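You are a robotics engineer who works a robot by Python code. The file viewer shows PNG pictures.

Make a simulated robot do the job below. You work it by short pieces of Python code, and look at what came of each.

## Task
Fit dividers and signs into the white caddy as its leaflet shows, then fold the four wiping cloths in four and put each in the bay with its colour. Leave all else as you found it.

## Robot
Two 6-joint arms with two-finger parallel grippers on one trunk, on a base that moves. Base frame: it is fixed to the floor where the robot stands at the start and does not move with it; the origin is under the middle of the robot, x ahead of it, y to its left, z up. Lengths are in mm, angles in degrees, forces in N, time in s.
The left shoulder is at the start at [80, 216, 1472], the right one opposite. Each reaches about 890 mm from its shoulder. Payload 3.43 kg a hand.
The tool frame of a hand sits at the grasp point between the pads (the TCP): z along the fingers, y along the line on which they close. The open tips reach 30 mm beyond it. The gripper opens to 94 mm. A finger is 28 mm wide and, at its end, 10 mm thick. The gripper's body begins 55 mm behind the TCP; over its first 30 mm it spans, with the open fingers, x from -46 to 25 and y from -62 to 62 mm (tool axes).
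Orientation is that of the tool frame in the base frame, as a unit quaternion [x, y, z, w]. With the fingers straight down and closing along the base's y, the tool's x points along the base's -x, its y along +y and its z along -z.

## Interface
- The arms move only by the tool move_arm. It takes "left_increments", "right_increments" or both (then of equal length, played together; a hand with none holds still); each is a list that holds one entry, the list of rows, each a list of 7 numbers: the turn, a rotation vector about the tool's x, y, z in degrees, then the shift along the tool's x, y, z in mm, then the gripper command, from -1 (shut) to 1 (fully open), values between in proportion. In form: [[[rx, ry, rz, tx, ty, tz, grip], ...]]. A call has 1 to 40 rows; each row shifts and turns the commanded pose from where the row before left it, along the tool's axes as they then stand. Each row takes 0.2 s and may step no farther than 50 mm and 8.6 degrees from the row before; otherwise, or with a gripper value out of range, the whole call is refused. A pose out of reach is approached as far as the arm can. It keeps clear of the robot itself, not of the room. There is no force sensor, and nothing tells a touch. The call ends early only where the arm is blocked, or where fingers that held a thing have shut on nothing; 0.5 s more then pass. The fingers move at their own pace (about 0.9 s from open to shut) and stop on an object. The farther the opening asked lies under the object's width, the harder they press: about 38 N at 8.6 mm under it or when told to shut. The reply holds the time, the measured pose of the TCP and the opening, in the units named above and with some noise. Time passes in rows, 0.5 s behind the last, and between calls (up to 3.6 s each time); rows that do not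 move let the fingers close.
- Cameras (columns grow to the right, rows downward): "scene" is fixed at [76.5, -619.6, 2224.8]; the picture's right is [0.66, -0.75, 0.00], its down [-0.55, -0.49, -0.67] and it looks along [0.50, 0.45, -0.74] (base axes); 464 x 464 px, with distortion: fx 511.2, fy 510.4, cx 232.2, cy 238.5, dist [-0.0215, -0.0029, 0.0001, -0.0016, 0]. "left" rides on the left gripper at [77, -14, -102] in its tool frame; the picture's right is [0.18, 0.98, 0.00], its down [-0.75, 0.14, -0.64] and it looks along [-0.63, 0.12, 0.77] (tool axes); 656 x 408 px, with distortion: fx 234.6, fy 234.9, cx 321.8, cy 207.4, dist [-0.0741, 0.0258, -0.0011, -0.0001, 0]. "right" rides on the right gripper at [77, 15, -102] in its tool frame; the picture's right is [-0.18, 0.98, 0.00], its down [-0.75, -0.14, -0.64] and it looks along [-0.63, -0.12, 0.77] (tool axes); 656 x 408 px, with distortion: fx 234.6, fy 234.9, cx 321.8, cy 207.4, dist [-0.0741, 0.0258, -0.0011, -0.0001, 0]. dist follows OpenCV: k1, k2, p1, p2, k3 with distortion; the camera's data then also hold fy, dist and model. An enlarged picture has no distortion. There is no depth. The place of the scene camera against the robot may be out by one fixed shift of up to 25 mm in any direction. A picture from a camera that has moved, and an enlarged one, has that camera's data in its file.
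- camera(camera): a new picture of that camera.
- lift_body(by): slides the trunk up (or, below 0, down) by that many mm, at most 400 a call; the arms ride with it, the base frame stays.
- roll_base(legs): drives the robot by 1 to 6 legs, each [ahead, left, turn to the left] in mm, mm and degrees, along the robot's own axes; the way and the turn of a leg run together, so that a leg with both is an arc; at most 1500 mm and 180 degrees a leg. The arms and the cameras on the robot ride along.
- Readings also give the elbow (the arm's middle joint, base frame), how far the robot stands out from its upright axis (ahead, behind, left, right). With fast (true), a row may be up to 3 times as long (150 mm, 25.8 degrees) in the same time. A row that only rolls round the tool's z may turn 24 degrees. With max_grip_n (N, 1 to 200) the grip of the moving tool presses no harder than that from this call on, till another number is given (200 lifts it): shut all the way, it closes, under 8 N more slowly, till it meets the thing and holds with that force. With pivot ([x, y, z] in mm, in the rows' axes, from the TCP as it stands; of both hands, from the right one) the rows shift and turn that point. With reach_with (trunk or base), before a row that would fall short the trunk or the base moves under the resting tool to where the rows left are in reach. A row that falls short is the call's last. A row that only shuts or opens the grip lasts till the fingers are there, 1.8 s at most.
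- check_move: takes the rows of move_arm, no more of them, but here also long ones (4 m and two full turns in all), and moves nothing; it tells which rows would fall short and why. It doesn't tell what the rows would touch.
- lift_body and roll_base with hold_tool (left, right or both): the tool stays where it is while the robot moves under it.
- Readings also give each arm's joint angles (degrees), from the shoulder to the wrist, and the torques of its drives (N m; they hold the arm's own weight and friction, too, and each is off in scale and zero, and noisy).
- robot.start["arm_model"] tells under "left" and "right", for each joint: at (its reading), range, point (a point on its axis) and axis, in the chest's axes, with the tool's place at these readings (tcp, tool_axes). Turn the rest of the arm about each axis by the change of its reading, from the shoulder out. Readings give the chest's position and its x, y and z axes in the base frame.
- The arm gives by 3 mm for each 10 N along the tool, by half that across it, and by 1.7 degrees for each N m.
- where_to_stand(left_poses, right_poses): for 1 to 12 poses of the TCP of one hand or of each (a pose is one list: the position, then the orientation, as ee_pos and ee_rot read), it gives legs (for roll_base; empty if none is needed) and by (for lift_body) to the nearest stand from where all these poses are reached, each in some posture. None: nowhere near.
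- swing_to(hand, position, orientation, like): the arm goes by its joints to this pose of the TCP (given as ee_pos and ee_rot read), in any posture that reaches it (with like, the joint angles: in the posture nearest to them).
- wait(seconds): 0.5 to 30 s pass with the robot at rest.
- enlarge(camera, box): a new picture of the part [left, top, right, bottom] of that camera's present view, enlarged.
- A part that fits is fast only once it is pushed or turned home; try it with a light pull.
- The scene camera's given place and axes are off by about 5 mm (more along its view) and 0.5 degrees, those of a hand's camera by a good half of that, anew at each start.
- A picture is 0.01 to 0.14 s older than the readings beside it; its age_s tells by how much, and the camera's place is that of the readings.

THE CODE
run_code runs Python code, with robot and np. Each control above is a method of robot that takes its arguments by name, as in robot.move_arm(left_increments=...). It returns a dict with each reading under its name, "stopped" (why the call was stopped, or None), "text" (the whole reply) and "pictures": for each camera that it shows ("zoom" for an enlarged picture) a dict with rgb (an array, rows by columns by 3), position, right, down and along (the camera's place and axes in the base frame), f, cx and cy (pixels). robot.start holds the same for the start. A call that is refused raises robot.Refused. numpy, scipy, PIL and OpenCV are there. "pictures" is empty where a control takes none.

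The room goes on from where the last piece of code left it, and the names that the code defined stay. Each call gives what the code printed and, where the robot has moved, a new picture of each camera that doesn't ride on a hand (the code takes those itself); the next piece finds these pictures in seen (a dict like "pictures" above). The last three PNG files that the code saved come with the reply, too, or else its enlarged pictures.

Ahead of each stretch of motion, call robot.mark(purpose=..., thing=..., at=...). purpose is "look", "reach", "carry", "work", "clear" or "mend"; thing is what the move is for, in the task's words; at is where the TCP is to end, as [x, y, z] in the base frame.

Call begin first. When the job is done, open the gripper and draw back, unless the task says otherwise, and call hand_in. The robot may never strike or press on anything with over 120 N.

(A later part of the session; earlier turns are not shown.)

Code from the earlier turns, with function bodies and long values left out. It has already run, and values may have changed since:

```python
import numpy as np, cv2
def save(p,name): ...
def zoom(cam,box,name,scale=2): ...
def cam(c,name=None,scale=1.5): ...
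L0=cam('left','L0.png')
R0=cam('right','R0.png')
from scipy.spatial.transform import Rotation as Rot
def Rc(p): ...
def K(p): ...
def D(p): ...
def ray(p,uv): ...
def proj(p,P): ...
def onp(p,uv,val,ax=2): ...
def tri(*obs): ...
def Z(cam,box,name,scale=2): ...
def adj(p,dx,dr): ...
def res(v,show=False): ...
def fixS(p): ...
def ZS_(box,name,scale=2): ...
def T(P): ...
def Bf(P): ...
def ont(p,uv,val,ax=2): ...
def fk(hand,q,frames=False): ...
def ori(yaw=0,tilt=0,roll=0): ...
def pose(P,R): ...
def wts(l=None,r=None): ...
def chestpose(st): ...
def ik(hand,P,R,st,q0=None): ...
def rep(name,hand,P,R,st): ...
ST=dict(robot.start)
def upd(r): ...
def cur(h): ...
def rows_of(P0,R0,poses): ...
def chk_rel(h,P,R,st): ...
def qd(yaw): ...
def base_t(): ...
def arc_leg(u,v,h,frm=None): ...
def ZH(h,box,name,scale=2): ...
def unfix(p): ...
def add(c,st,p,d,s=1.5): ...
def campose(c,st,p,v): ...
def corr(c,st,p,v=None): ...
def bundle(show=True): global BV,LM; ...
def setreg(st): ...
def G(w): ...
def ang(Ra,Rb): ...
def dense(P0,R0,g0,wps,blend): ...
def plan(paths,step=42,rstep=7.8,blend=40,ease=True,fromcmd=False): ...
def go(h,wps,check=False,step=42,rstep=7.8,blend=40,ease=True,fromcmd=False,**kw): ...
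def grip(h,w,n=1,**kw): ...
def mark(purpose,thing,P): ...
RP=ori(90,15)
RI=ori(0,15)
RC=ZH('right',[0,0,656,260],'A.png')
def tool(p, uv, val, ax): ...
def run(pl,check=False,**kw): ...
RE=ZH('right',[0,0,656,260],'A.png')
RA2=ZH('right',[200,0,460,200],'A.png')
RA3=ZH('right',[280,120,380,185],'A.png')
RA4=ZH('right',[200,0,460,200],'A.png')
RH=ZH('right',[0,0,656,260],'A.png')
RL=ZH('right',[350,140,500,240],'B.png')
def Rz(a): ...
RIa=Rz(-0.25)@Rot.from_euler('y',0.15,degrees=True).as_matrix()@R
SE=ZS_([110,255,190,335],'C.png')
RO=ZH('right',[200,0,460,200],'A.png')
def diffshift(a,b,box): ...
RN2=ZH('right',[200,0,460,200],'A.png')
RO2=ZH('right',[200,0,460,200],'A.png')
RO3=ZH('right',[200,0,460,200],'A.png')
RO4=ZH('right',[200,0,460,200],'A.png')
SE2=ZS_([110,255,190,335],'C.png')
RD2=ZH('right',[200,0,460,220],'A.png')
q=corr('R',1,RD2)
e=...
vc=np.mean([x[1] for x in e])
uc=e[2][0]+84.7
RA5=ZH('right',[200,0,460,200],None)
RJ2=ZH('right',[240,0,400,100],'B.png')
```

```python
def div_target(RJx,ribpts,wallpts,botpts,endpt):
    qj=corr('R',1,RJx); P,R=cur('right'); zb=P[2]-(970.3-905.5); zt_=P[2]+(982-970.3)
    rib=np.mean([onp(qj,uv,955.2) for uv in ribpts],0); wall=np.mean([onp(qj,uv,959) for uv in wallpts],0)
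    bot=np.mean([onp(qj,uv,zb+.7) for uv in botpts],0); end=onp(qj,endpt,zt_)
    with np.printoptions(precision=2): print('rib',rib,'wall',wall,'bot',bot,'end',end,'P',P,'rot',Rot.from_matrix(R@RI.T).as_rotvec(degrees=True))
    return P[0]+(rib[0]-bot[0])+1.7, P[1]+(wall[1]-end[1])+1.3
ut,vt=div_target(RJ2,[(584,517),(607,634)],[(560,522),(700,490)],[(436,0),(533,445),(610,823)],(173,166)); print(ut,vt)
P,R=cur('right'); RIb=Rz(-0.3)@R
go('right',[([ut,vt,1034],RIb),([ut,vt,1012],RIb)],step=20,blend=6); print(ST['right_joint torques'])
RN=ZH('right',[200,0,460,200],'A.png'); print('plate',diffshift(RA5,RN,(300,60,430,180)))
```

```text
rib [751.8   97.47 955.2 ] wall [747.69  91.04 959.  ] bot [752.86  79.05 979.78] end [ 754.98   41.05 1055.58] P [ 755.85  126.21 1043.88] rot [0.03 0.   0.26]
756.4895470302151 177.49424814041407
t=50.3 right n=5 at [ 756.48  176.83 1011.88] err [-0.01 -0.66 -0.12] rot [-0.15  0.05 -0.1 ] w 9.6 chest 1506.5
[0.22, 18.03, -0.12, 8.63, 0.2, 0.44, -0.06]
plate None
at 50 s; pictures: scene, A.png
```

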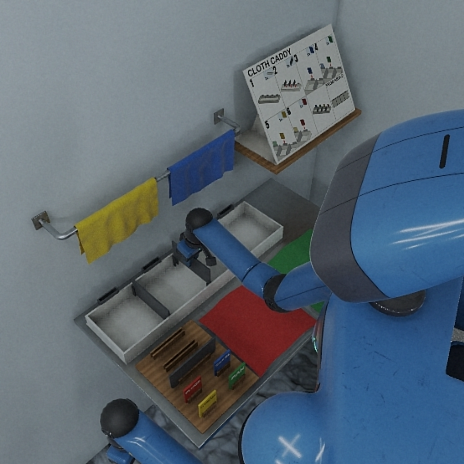

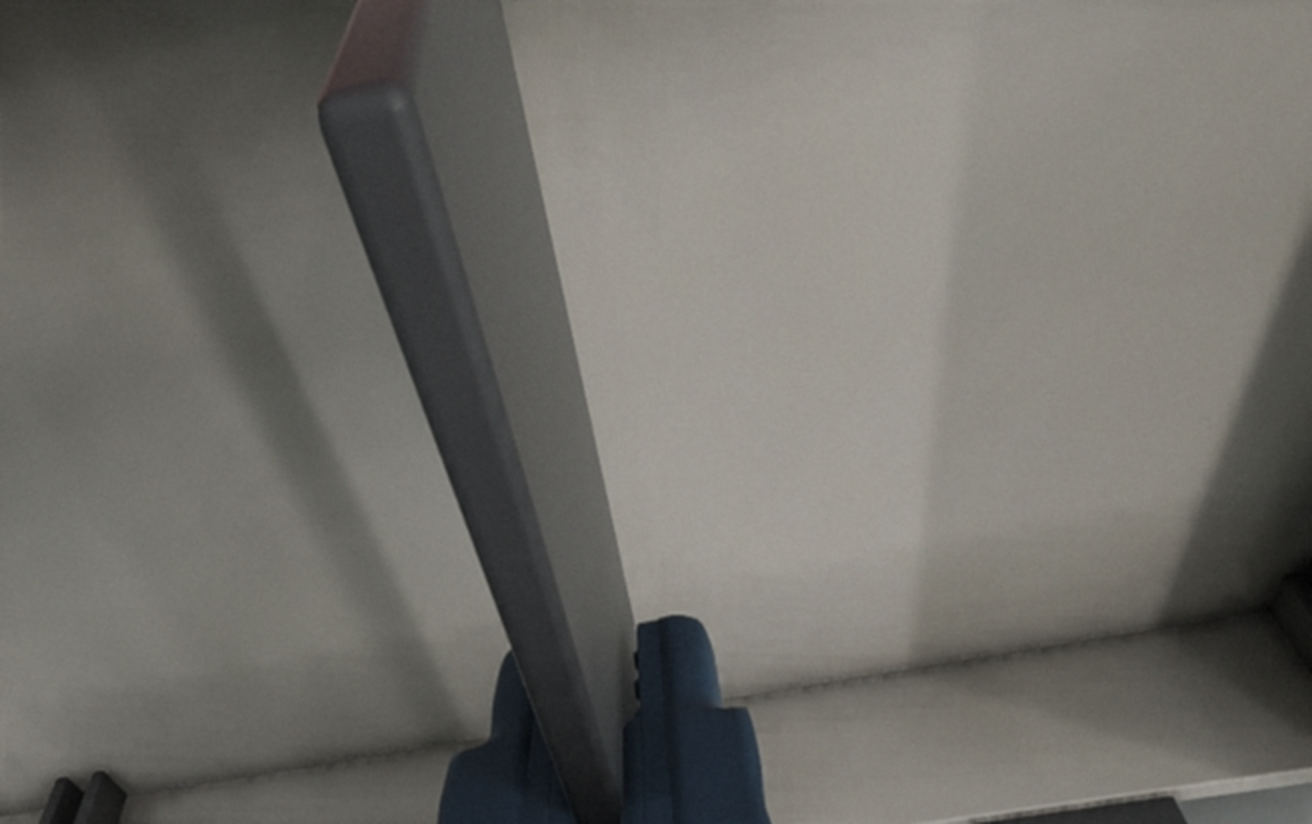

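```python
def div_home(ut,vt,Rr):
    mark('work','divider',[ut,vt,970])
    go('right',[([ut,vt,975],Rr),([ut,vt,961],Rr)],step=11,fromcmd=True); print('   ',ST['right_joint torques'])
    a=ZH('right',[200,0,460,200],None); zc=cur('right')[0][2]
    go('right',[([ut,vt,zc-0.8],Rr)],step=9,fromcmd=True); print('   ',ST['right_joint torques'])
    b=ZH('right',[200,0,460,200],'B.png')
    print('rib',diffshift(a,b,(450,60,560,150)),'plate',diffshift(a,b,(300,60,430,180))); return zc
zc=div_home(ut,vt,RIb)
assert zc<972
mark('clear','divider',[ut,vt,1028]); grip('right',30)
mark('reach','divider',[536.3,-64,970])
go('right',[([ut,vt,1030],RIb),([690,90,1036],ori(30,15)),([536.3,-64,1028],RP)],blend=15)
RD3=ZH('right',[200,0,460,220],'A.png')
```

```text
t=51.8 right n=6 at [756.29 178.22 970.28] err [-0.19  0.73  9.28] rot [ 0.17 -0.1  -0.12] w 9.6 chest 1506.9
    [-0.8, 8.71, -0.01, 2.11, 0.19, -0.49, 0.05]
t=52.4 right n=1 at [756.49 178.24 970.28] err [0.   0.74 0.8 ] rot [ 0.17  0.06 -0.1 ] w 9.6 chest 1506.3
    [-0.12, 15.95, -0.23, 6.6, 0.15, 0.07, -0.03]
rib [ 0.7 -0.7] plate [0. 0.]
t=53.1 right w 29.6 [756.4 177.1 968.6] None
t=56.4 right n=14 at [ 536.32  -63.71 1028.58] err [0.02 0.29 0.58] rot [ 0.    0.06 -0.1 ] w 29.6 chest 1506.6
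at 56 s; pictures: scene, B.png, A.png
```

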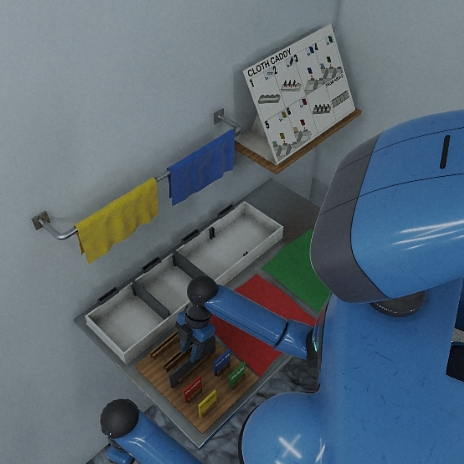

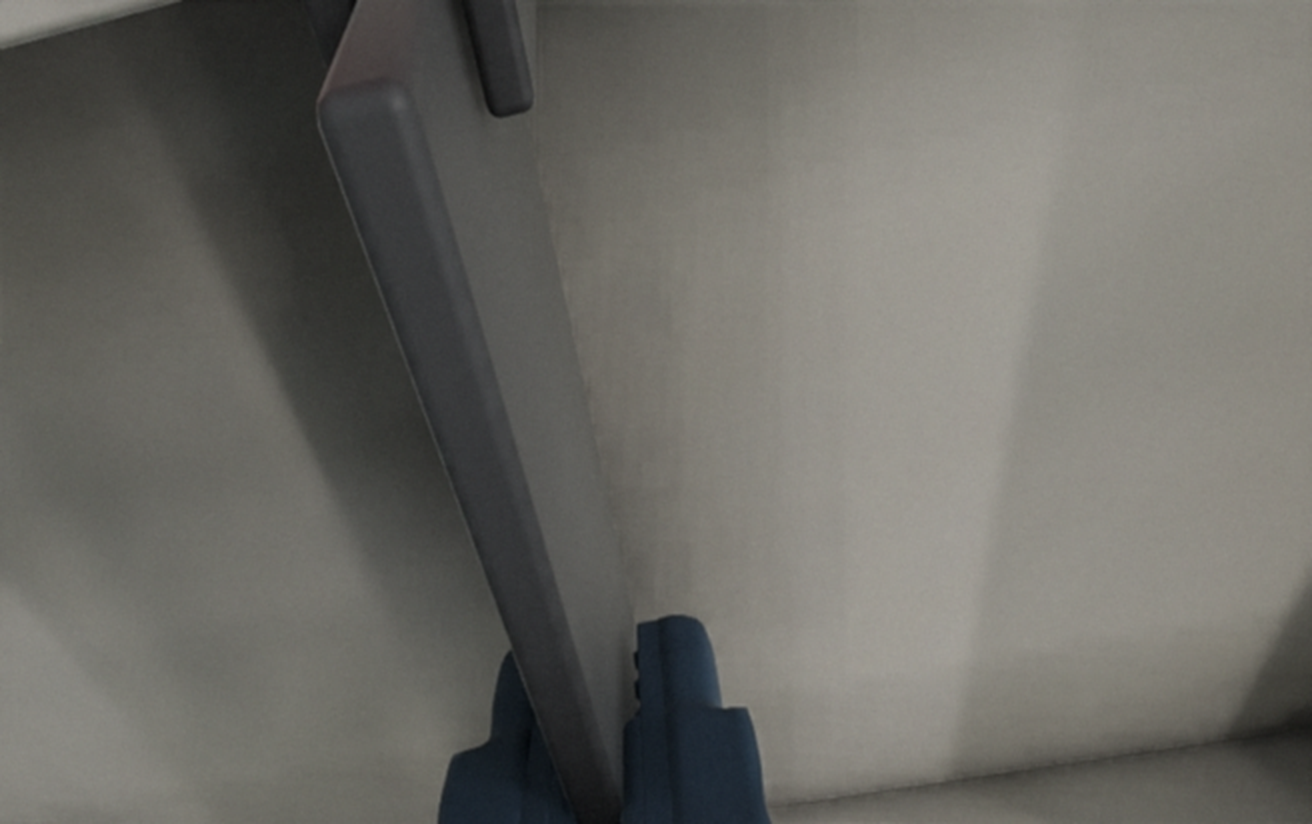

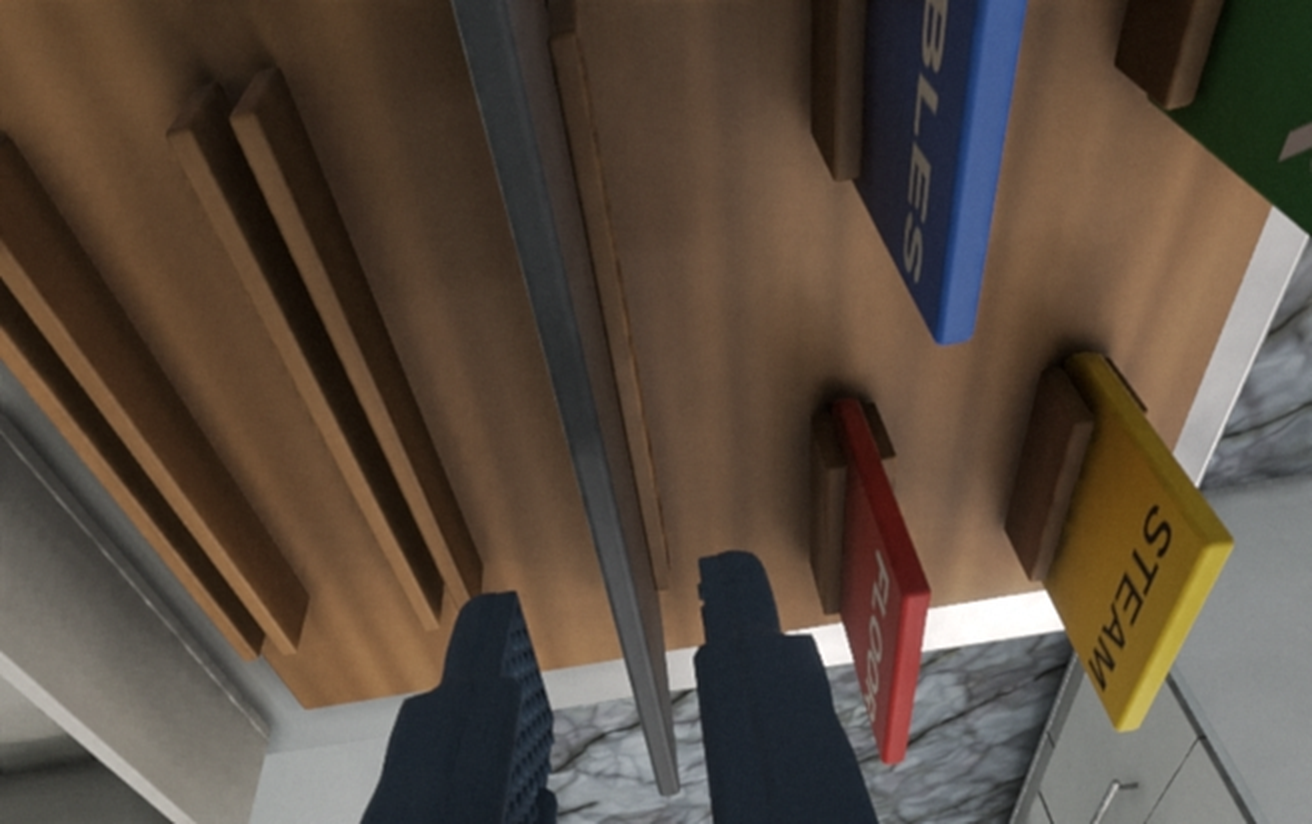

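```python
q=corr('R',1,RD3)
with np.printoptions(precision=2):
    e=[onp(q,uv,982) for uv in [(451,0),(506,0),(660,795),(679,793)]]; print(e)
    print('signs',[onp(q,uv,981.7) for uv in [(956,342),(892,763),(917,595),(1127,730),(1216,545)]])
vc=np.mean([x[1] for x in e]); uc=e[2][0]+84.7; print(uc,vc)
assert abs(vc+64)<2 and abs(uc-536.5)<3
go('right',[([uc,vc,970],RP)],step=25)
grip('right',0)
mark('carry','divider',[924.7,177,970])
w=[([uc,vc,1058],RP),([620,-30,1062],ori(70,15)),([924.7,125,1044],RI)]
go('right',w,blend=12,step=40,check=True)
go('right',w,blend=12,step=40)
RH3=ZH('right',[0,0,656,260],'A.png'); RJ3=ZH('right',[240,0,400,100],'B.png')
```

```text
[array([612.43, -61.42, 982.  ]), array([611.29, -67.32, 982.  ]), array([451.98, -60.9 , 982.  ]), array([451.64, -65.94, 982.  ])]
signs [array([ 561.21, -122.31,  981.7 ]), array([ 450.91, -121.27,  981.7 ]), array([ 509.54, -121.72,  981.7 ]), array([ 450.58, -178.81,  981.7 ]), array([ 509.61, -178.01,  981.7 ])]
536.6783115783136 -63.89457990518224
t=57.6 right n=4 at [536.33 -63.81 970.18] err [-0.35  0.08  0.18] rot [0.02 0.06 0.01] w 29.6 chest 1506.6
t=58.3 right w 9.6 [537.  -64.5 969.9] None
15 rows: every row is in reach
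t=62.3 right n=15 at [ 924.6   126.82 1043.88] err [-0.1   1.82 -0.12] rot [0.11 0.22 0.45] w 9.6 chest 1506.5
at 62 s; pictures: scene, A.png, B.png
```

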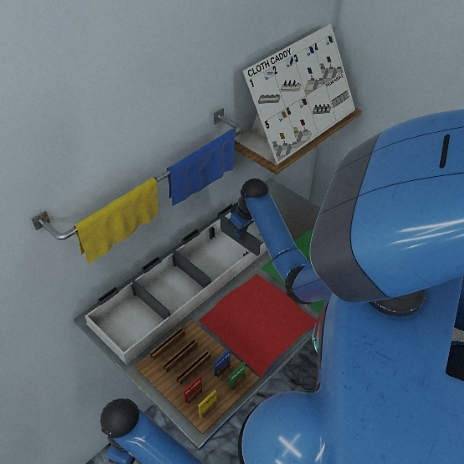

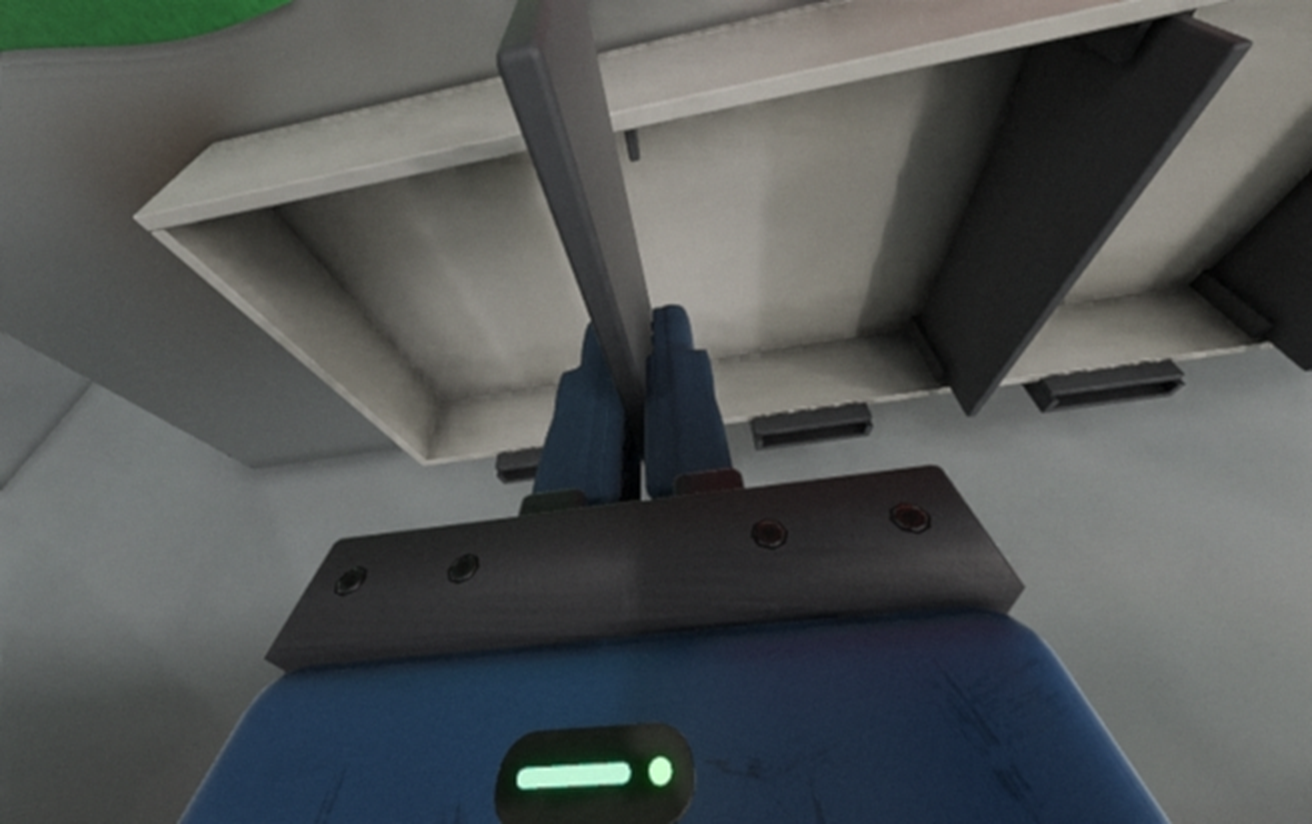

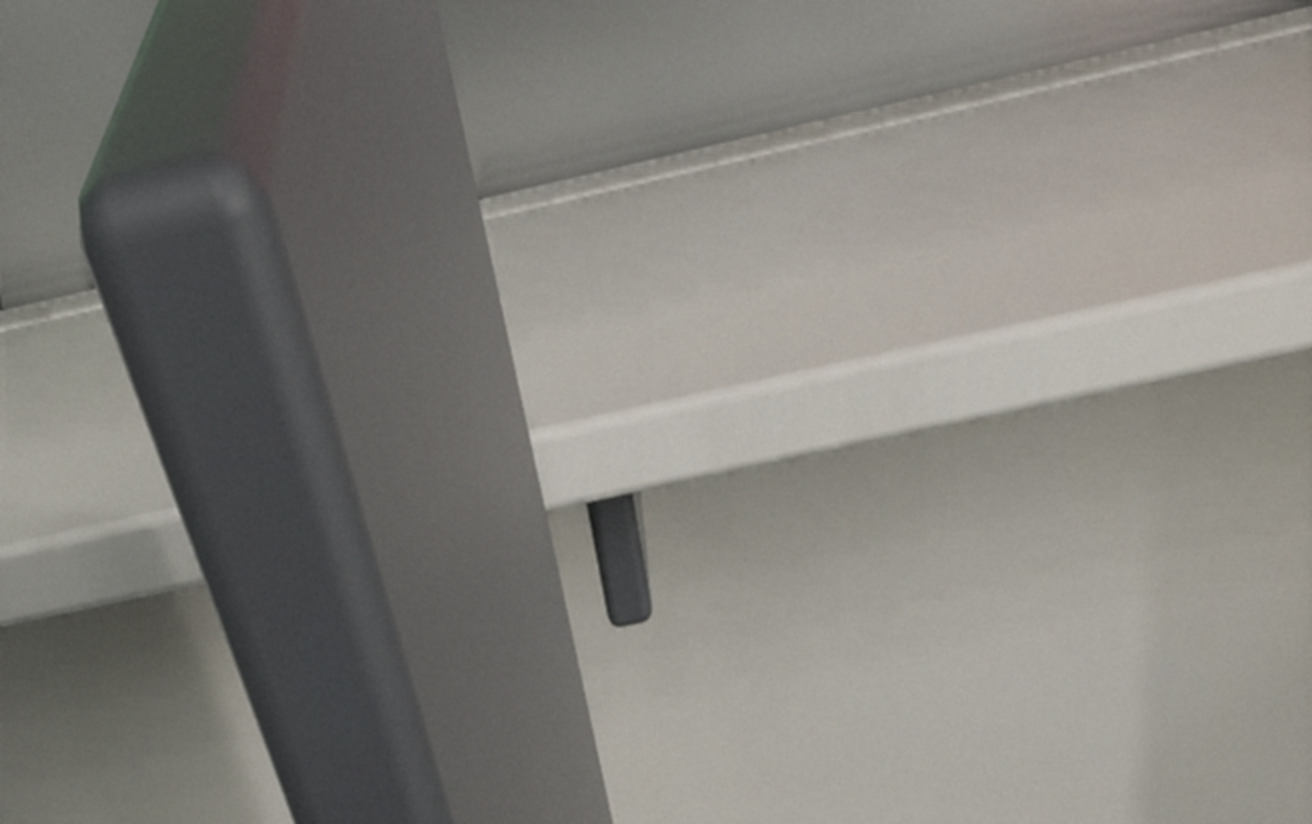

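```python
def mount(pics):
    Rs=[];ts=[]
    for p,pos,rot in pics:
        R=Rot.from_quat(rot).as_matrix(); Rs.append(R.T@Rc(p).T); ts.append(R.T@(np.array(p['position'])-np.array(pos)))
    return Rot.from_matrix(np.array(Rs)).mean().as_matrix(),np.mean(ts,0),np.std(ts,0)
MT={'right':mount([(p,p['ee_pos'],p['ee_rot']) for p in (RC,RE,RA2,RA3,RA4,RH,RN2,RO,RO2,RO3,RO4,RA5)]+[(R0,robot.start['right_ee_pos'],robot.start['right_ee_rot'])]),
    'left':mount([(L0,robot.start['left_ee_pos'],robot.start['left_ee_rot'])])}
with np.printoptions(precision=3): print(MT)
def sync(h,n=1):
    Ps=[];Rs=[]
    for i in range(n):
        p=robot.camera(camera=h)['pictures'][h]; R=Rc(p).T@MT[h][0].T; Ps.append(np.array(p['position'])-R@MT[h][1]); Rs.append(R)
    ST[h+'_ee_pos']=np.mean(Ps,0); ST[h+'_ee_rot']=Rot.from_matrix(np.array(Rs)).mean().as_quat(); return np.array(Ps)
with np.printoptions(precision=2): print(ST['right_ee_pos'],sync('right',3),cur('right')[0])
RJ3b=ZH('right',[240,0,400,100],'B.png'); print(diffshift(RJ3,RJ3b,(570,480,680,660)))
```

```text
{'right': (array([[-0.186, -0.753, -0.631],
       [ 0.982, -0.143, -0.119],
       [-0.   , -0.642,  0.767]]), array([  77.358,   14.926, -101.03 ]), array([0.506, 0.282, 0.138])), 'left': (array([[ 0.181, -0.754, -0.631],
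       [ 0.983,  0.14 ,  0.115],
       [ 0.001, -0.641,  0.767]]), array([  76.997,  -15.397, -101.585]), array([0., 0., 0.]))}
[941.2, 75.8, 1044.2] [[ 940.83   75.38 1044.25]
 [ 940.83   75.38 1044.25]
 [ 940.83   75.38 1044.25]] [ 924.26  126.38 1043.93]
[ 0. -0.]
at 62 s; pictures: B.png
```

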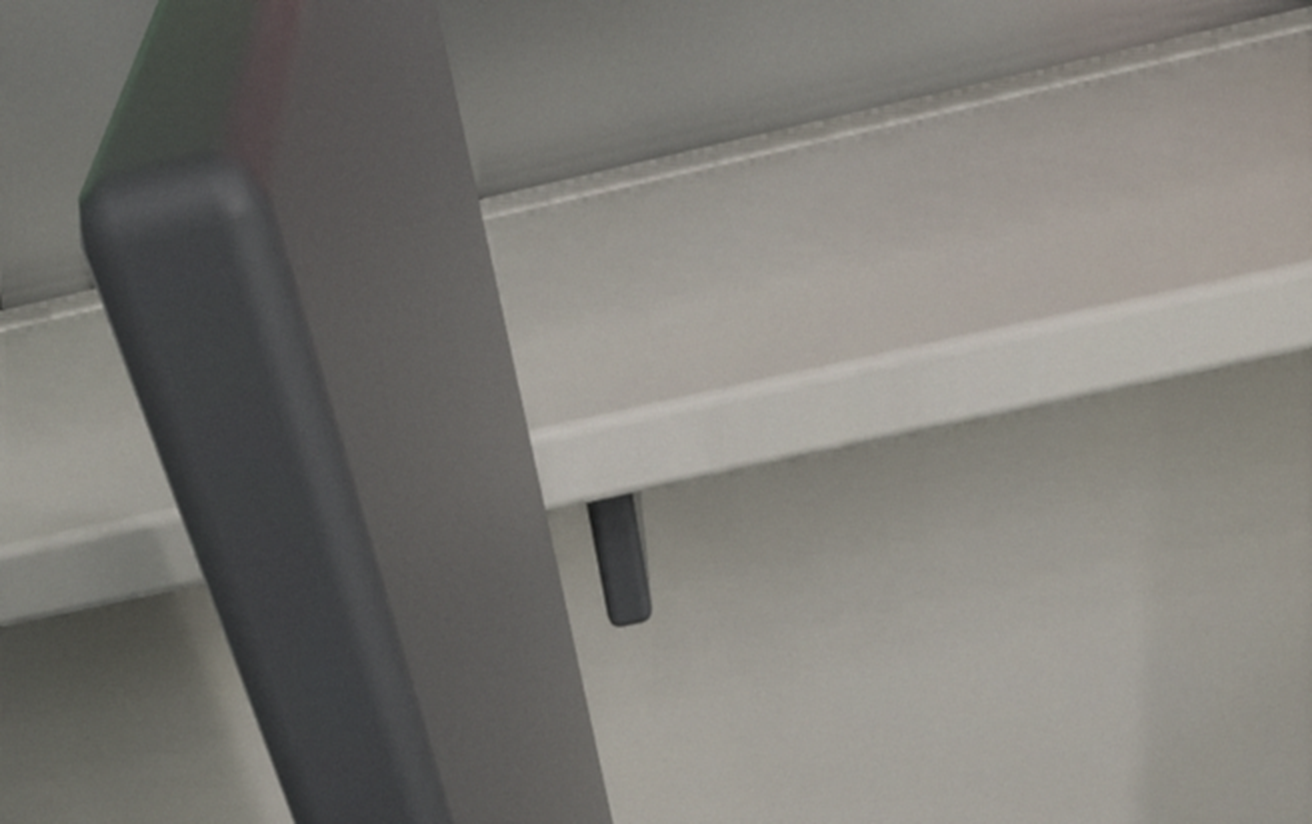

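```python
ut,vt=div_target(RJ3b,[(587,504),(609,622)],[(560,507),(700,476)],[(438,0),(530,430),(611,823)],(175,170)); print(ut,vt)
P,R=cur('right'); RIc=Rz(-0.3)@R; vt+=0.7
go('right',[([ut,vt,1034],RIc),([ut,vt,1012],RIc)],step=20,blend=6); print(ST['right_joint torques'])
RN=ZH('right',[200,0,460,200],'A.png')
P,R=cur('right'); assert P[2]<1013.2 and ang(R,RIc)<0.6
zc=div_home(ut,vt,RIc)
```

```text
rib [919.76  97.31 955.2 ] wall [915.89  90.76 959.  ] bot [921.29  79.5  979.83] end [ 923.79   41.84 1055.63] P [ 924.26  126.38 1043.93] rot [-0.01  0.25  0.43]
924.42699368834 176.59533962080457
t=63.8 right n=5 at [ 925.32  177.65 1011.58] err [ 0.89  0.36 -0.42] rot [-0.04  0.03 -0.16] w 9.6 chest 1506.6
[-0.58, 19.49, -0.14, 8.55, 0.21, 0.24, 0.02]
t=65.5 right n=6 at [924.91 177.83 969.78] err [0.48 0.53 8.78] rot [ 0.13 -0.13 -0.1 ] w 9.6 chest 1506.7
    [-0.65, 12.84, -0.3, 3.98, -0.14, 0.47, -0.01]
t=66.1 right n=1 at [925.11 177.84 969.88] err [0.68 0.54 0.9 ] rot [ 0.13 -0.13 -0.1 ] w 9.6 chest 1506.3
    [0.07, 19.52, -0.26, 7.35, 0.17, 0.84, -0.09]
rib [ 2.  -0.8] plate [0.  0.2]
at 66 s; pictures: scene, A.png, B.png
```

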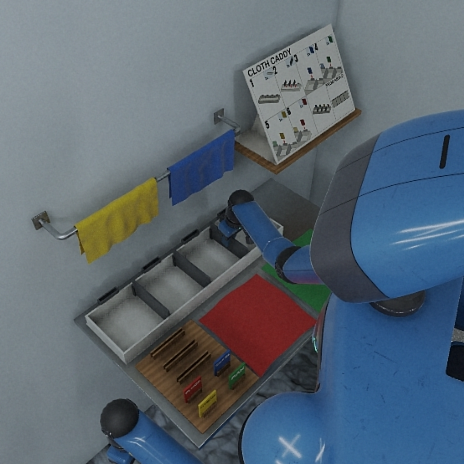

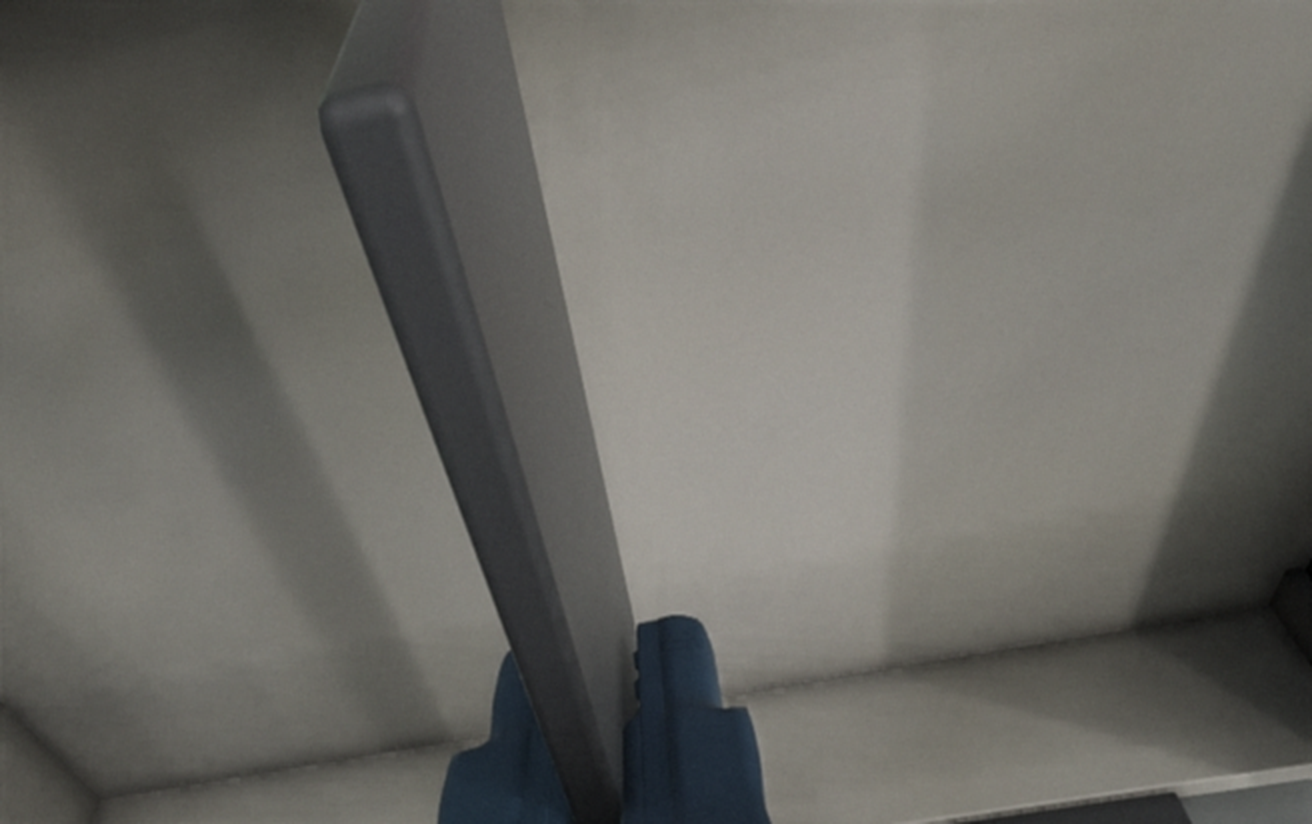

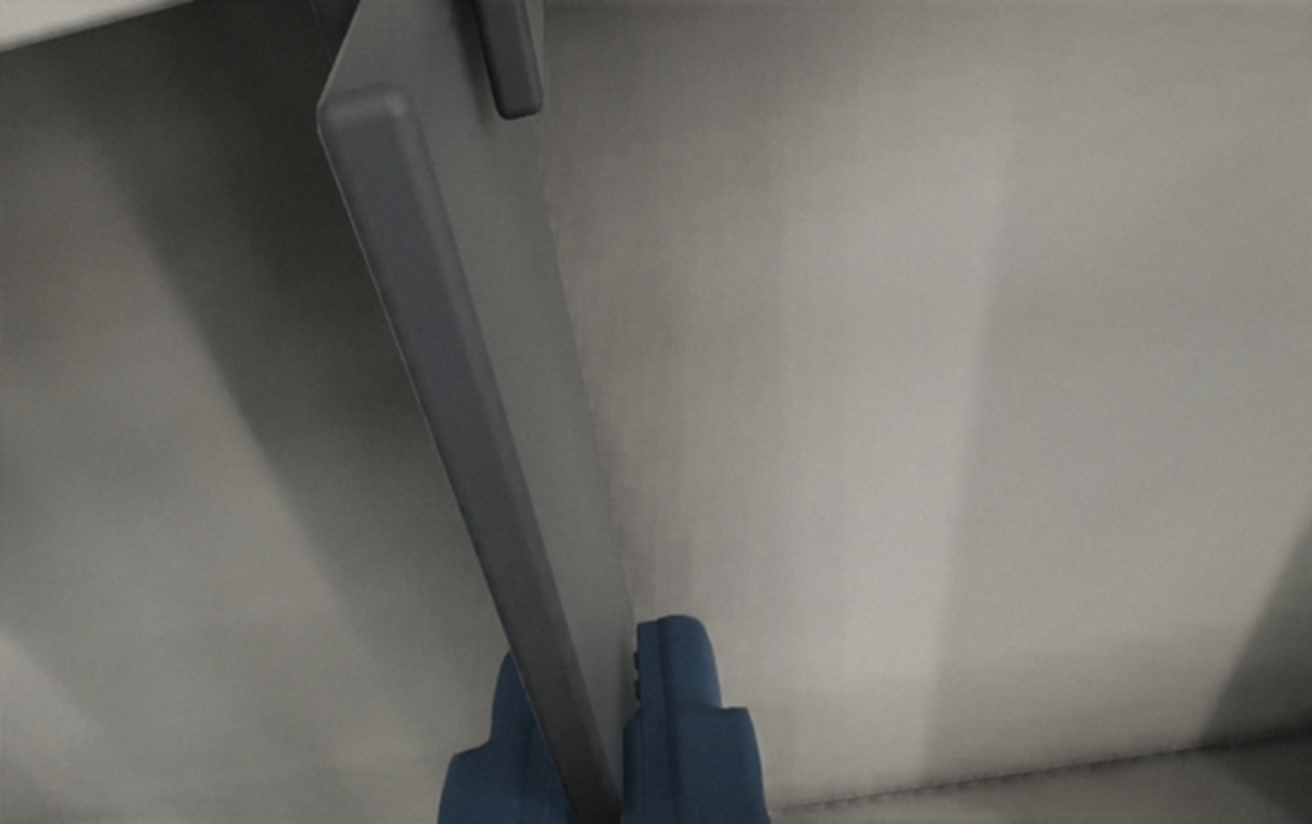

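```python
RS=ori(0,32); zs=RS[:,2]
def sign_tcp(u,v): return np.array([u,v,970.])-15*zs
mark('clear','divider',[ut,vt,1028]); grip('right',30)
Pb=sign_tcp(590.4,-122.4); print(Pb)
mark('reach','blue sign',Pb)
w=[([ut,vt-5,1035],RIc,G(30)),([800,60,1065],ori(0,24),G(80)),(Pb+[0,0,85],RS,G(80))]
go('right',w,blend=20,check=True,step=46); go('right',w,blend=20,step=46)
r=upd(robot.lift_body(by=-45)); print(cur('right')[0],ST['chest position'],ST['right_joint angles'])
sync('right'); print(cur('right')[0])
RT1=ZH('right',[180,0,500,220],'A.png')
```

```text
t=66.8 right w 29.6 [925.  178.3 968.2] None
[ 590.4 -130.3  982.7]
13 rows: every row is in reach
t=69.9 right n=13 at [ 588.49 -129.66 1068.48] err [-1.91  0.69  0.76] rot [ 0.29 -0.22 -0.24] w 79.9 chest 1506.6
[ 588.7 -129.5 1023.9] [532.9, -557.1, 1462.0] [-25.4, -22.9, 0.0, 134.8, -22.3, -88.1, 41.1]
[ 588.5 -130.  1023.7]
at 71 s; pictures: scene, A.png
```

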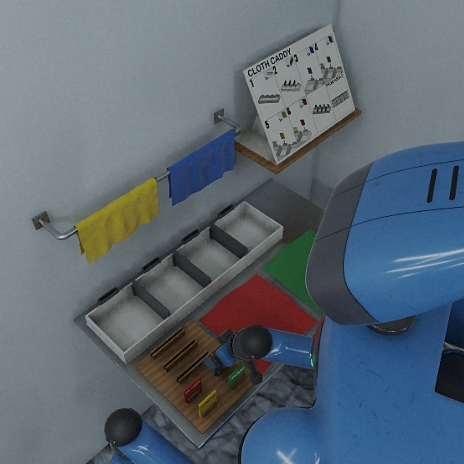

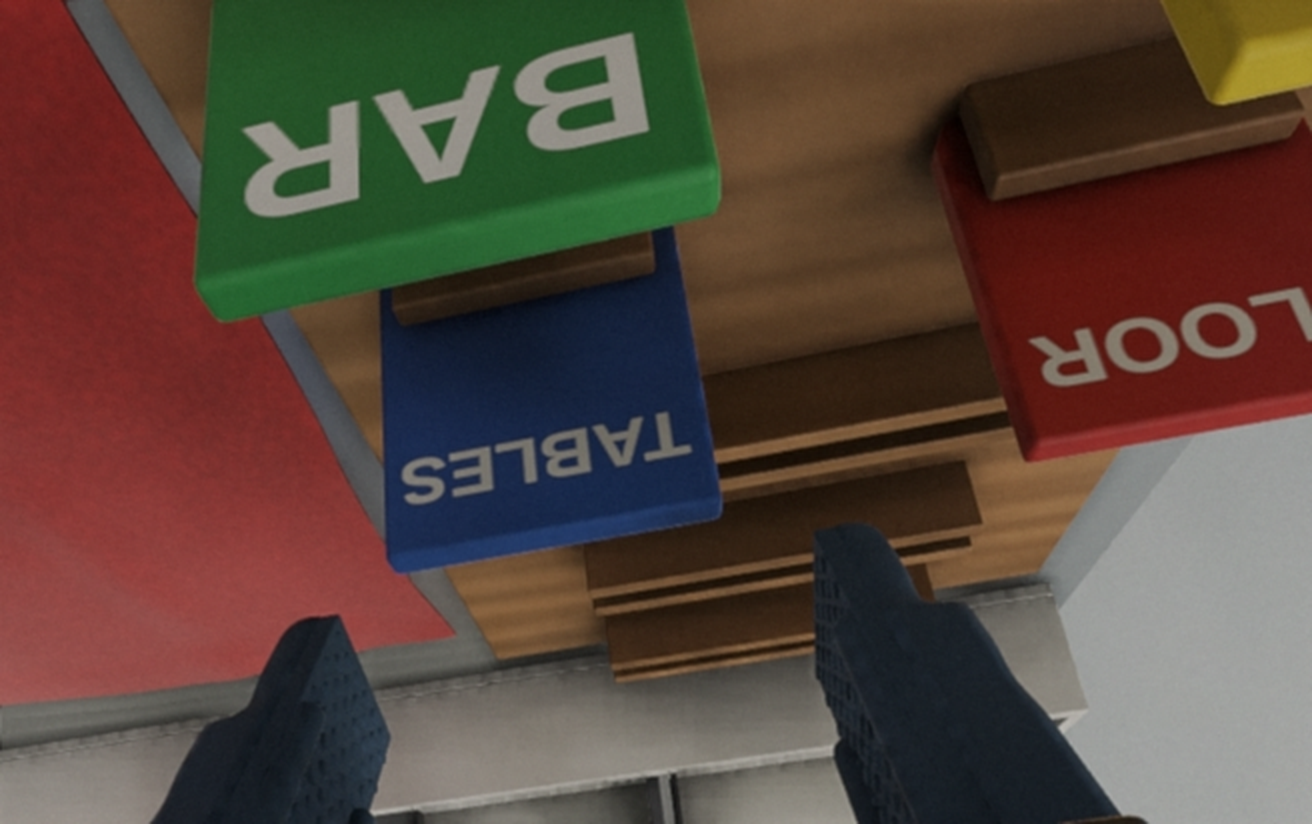

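```python
q=corr('R',1,RT1)
with np.printoptions(precision=2):
    b=[onp(q,uv,981.5) for uv in [(397,574),(722,517)]]; print('blue back top',b)
    print('green back top',[onp(q,uv,981.5) for uv in [(219,323),(720,211)]])
    print('blue sides',[onp(q,uv,-125.2,1) for uv in [(386,545),(380,292),(720,495),(674,230)]])
    print('green sides',[onp(q,uv,-182.2,1) for uv in [(195,275),(213,0),(719,170),(686,0)]])
uc=(b[0][0]+b[1][0])/2; vc=(b[0][1]+b[1][1])/2-2.6; print(uc,vc)
assert abs(uc-590.4)<3 and abs(vc+122.4)<3
Pb=sign_tcp(uc,vc)
go('right',[(Pb,RS)],step=20)
grip('right',0,max_grip_n=30)
sync('right'); print(cur('right')[0])
RT2=ZH('right',[200,40,460,240],'A.png')
```

```text
blue back top [array([ 620.42, -120.55,  981.5 ]), array([ 561.12, -120.18,  981.5 ])]
green back top [array([ 620.35, -177.28,  981.5 ]), array([ 560.89, -177.28,  981.5 ])]
blue sides [array([ 620.57, -125.2 ,  978.31]), array([ 620.51, -125.2 ,  918.93]), array([ 561.28, -125.2 ,  980.57]), array([ 561.19, -125.2 ,  919.81])]
green sides [array([ 620.34, -182.2 ,  979.57]), array([ 620.41, -182.2 ,  931.39]), array([ 561.  , -182.2 ,  981.89]), array([ 560.8 , -182.2 ,  954.69])]
590.7710387520913 -122.96277991559887
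t=72.2 right n=4 at [ 591.41 -129.99  982.28] err [ 0.64  0.92 -0.44] rot [-0.14  0.18 -0.21] w 79.9 chest 1462.0
t=73.4 right w 59.2 [ 590.6 -130.5  983. ] None
[ 590.4 -131.2  982.7]
at 73 s; pictures: scene, A.png
```

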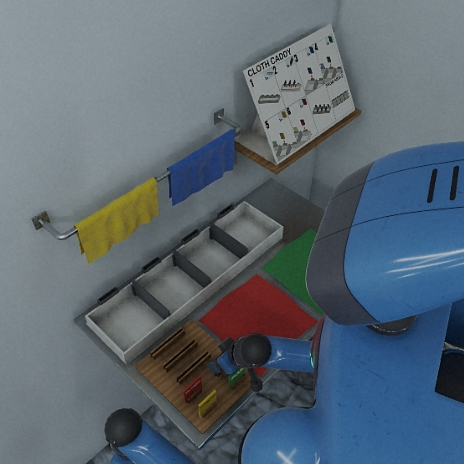

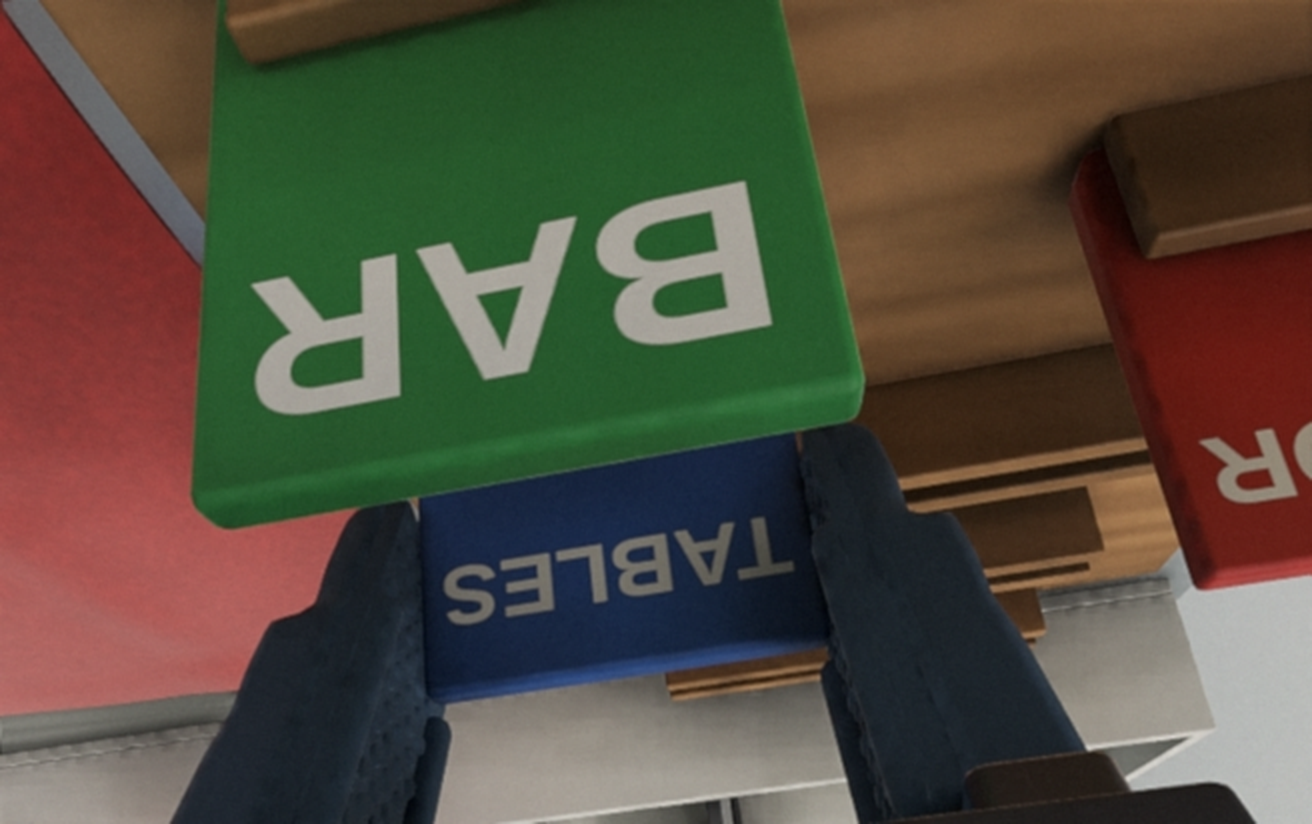

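```python
Pg=cur('right')[0].copy(); HB=Pg[2]-906.0; DV=vc-Pg[1]; print(HB,DV)
mark('carry','blue sign',[504,273.6-DV,1030])
w=[(Pg+[0,0,90],RS),([504,200,1070],RS),([504,273.6-DV,984.5+HB],RS)]
go('right',w,blend=18,check=True); go('right',w,blend=18,step=44)
sync('right'); print(cur('right')[0],ST['right_joint angles'])
RU=ZH('right',[200,40,460,240],'A.png'); RV=ZH('right',[235,60,395,160],'B.png'); SG=ZS_([70,235,160,325],'C.png')
```

```text
76.71001997735561 8.221608976623884
13 rows: every row is in reach
t=76.5 right n=13 at [ 503.63  265.54 1061.98] err [-0.37  0.16  0.77] rot [ 0.18 -0.15  0.37] w 59.2 chest 1462.0
[ 503.5  265.  1061.9] [-3.3, 40.7, 0.0, 60.4, -12.6, -71.3, 23.3]
at 77 s; pictures: scene, A.png, B.png, C.png
```

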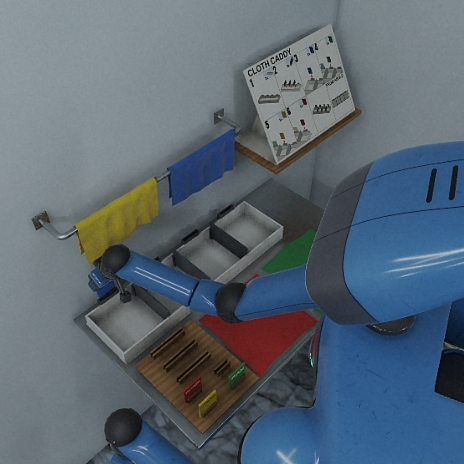

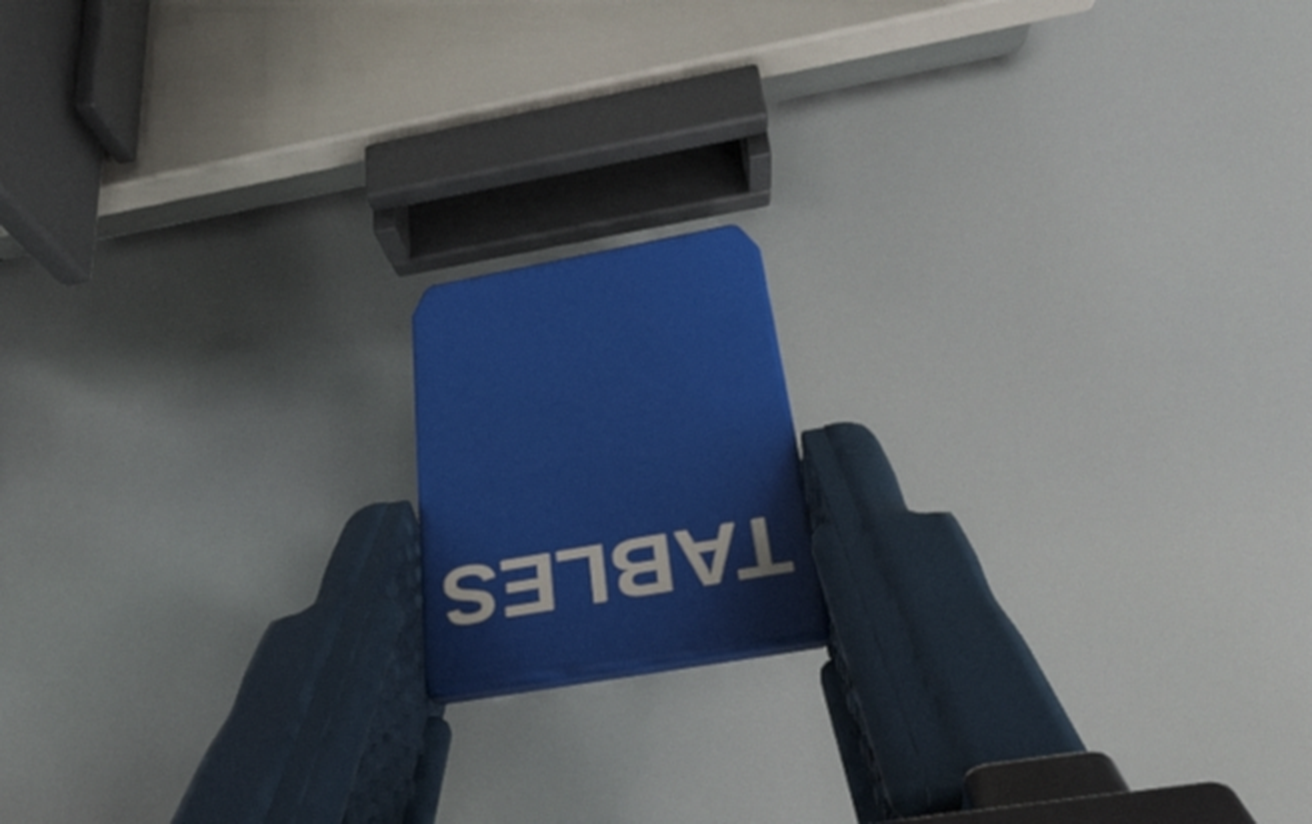

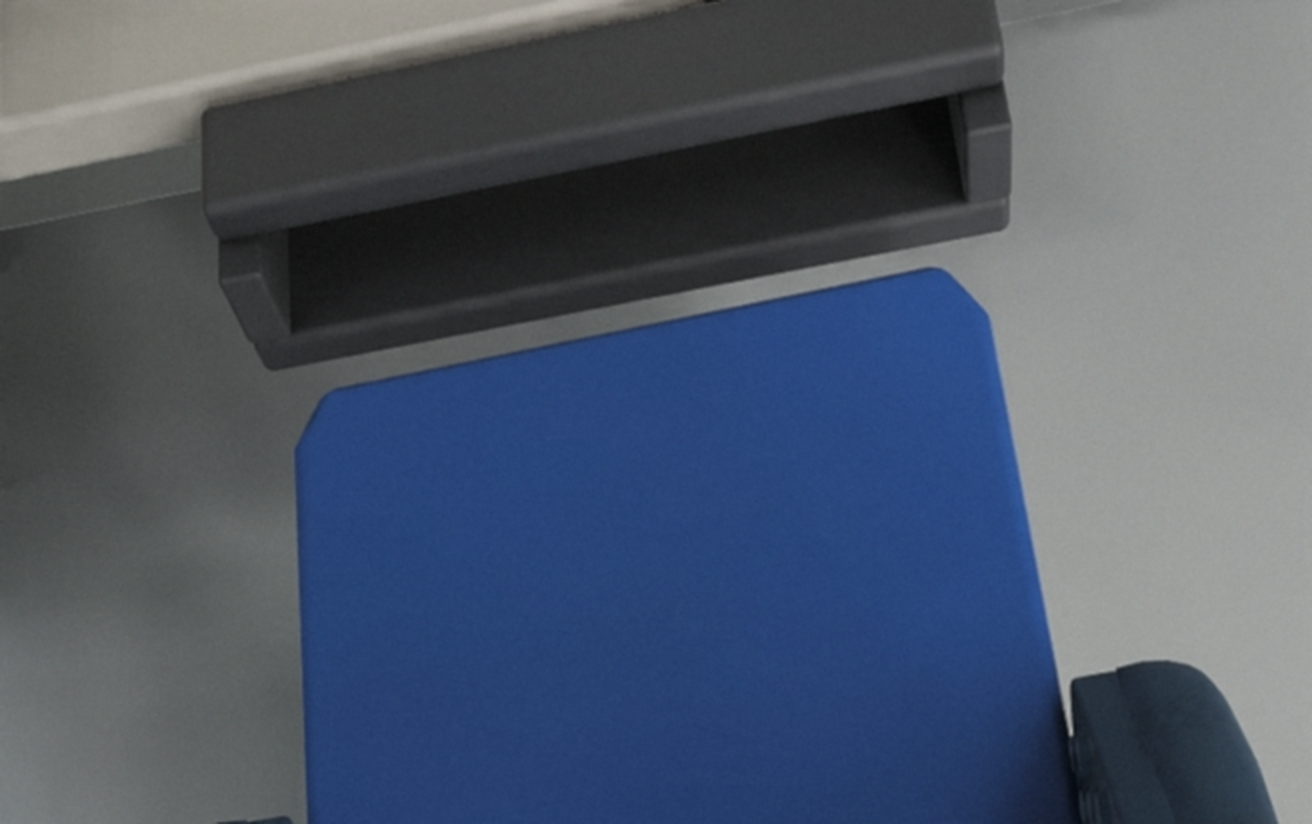

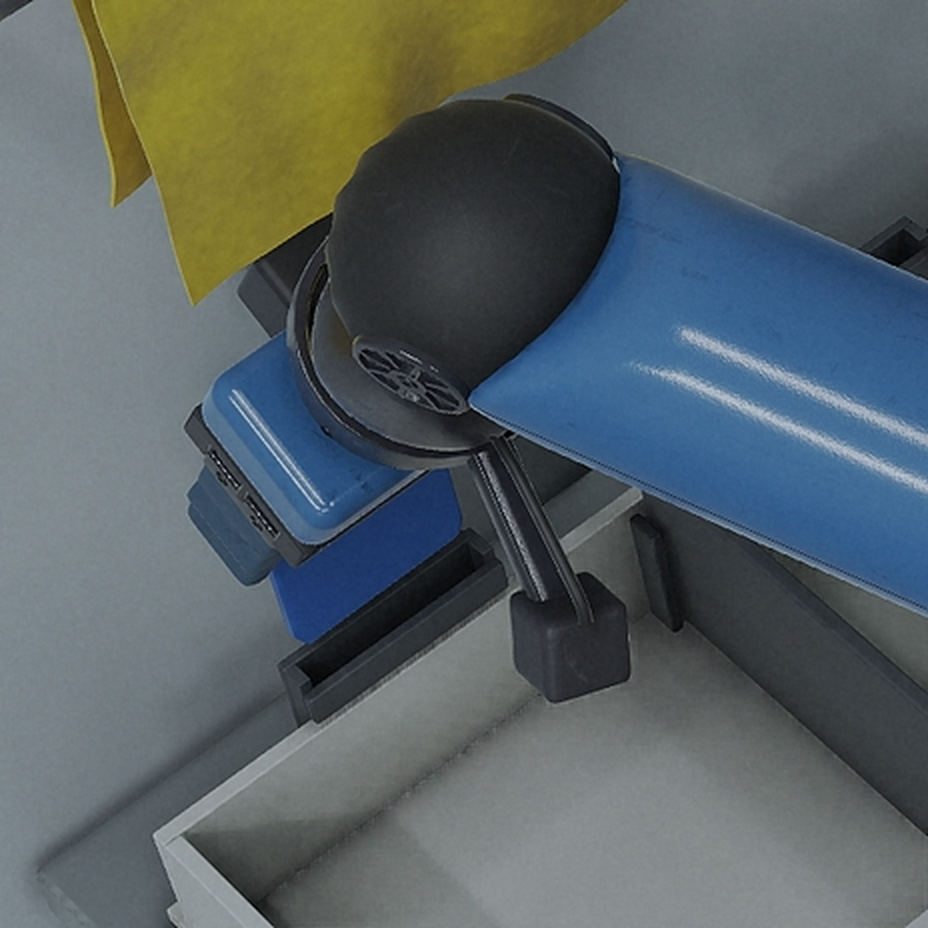

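```python
q=corr('R',1,RV); qs=corr('S',0,SG); P,R=cur('right'); zb=P[2]-HB
with np.printoptions(precision=2):
    print('h1f tri',tri((q,(271,371)),(corr('R',1,RL),(272,691)),(qs,(470,527))),'h1n',tri((q,(1008,230)),(corr('R',1,RL),(738,633)),(qs,(276,664))))
    for z in (974,975): print(z,'pocket',[onp(q,uv,z) for uv in [(291,333),(966,200),(260,273),(968,130),(271,371),(1008,230)]])
    print('zb',zb,'bottom edge',[onp(q,uv,zb+.4) for uv in [(330,391),(935,267)]])
    print('sides',[onp(q,uv,P[1]+DV-2.7,1) for uv in [(295,450),(991,317),(308,800),(1062,700)]])
    print('sign corner tri',tri((q,(938,267)),(qs,(306,644))))
    print(Rot.from_matrix(R@RS.T).as_rotvec(degrees=True))
```

```text
h1f tri (array([538.7 , 281.15, 974.39]), [0.2, 0.3, 0.4]) h1n (array([469.59, 281.81, 974.35]), [0.2, 0.3, 0.5])
974 pocket [array([535.2 , 277.51, 974.  ]), array([473.16, 277.69, 974.  ]), array([535.31, 270.33, 974.  ]), array([472.85, 270.45, 974.  ]), array([538.66, 281.45, 974.  ]), array([469.47, 281.95, 974.  ])]
975 pocket [array([534.85, 276.53, 975.  ]), array([473.28, 276.7 , 975.  ]), array([534.96, 269.4 , 975.  ]), array([472.97, 269.51, 975.  ]), array([538.28, 280.44, 975.  ]), array([469.61, 280.93, 975.  ])]
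zb 985.1702369134969 bottom edge [array([530.28, 273.17, 985.57]), array([477.27, 272.53, 985.57])]
sides [array([532.68, 270.51, 993.55]), array([473.73, 270.51, 993.61]), array([ 532.5 ,  270.51, 1027.45]), array([ 473.61,  270.51, 1029.81])]
sign corner tri (array([477.03, 274.21, 984.36]), [0.3, 0.3])
[ 0.11 -0.2   0.33]
at 77 s; pictures: none, as the robot has not moved
```

```python
qu=corr('R',1,RU)
with np.printoptions(precision=2): print('top back edge',[onp(qu,uv,zb+75.6) for uv in [(440,702),(829,648)]],'bottom',[onp(qu,uv,zb+.4) for uv in [(434,286),(736,225)]])
foot=np.array([503.8,275.3,zb]); Rn=Rz(-0.55)@Rot.from_euler('xy',[-0.8,0.2],degrees=True).as_matrix()@R
rel=R.T@(foot-P)
def at_foot(F,Rn): return np.array(F,float)-Rn@rel
print(at_foot([504.1,273.5,981],Rn))
go('right',[(at_foot([504.1,273.5,981],Rn),Rn),(at_foot([504.1,273.5,965],Rn),Rn)],step=8,blend=2); print(ST['right_joint torques'])
RU2=ZH('right',[200,40,460,240],'A.png')
```

```text
top back edge [array([ 532.11,  275.92, 1060.77]), array([ 473.64,  276.51, 1060.77])] bottom [array([529.53, 273.2 , 985.57]), array([476.83, 272.75, 985.57])]
[ 504.   264.3 1057.8]
t=77.9 right n=4 at [ 503.63  265.54 1041.28] err [-0.39  1.27 -0.56] rot [-0.04  0.12 -0.17] w 59.2 chest 1462.0
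[-0.44, 22.69, -0.21, 8.79, -0.14, 0.6, -0.01]
at 78 s; pictures: scene, A.png
```

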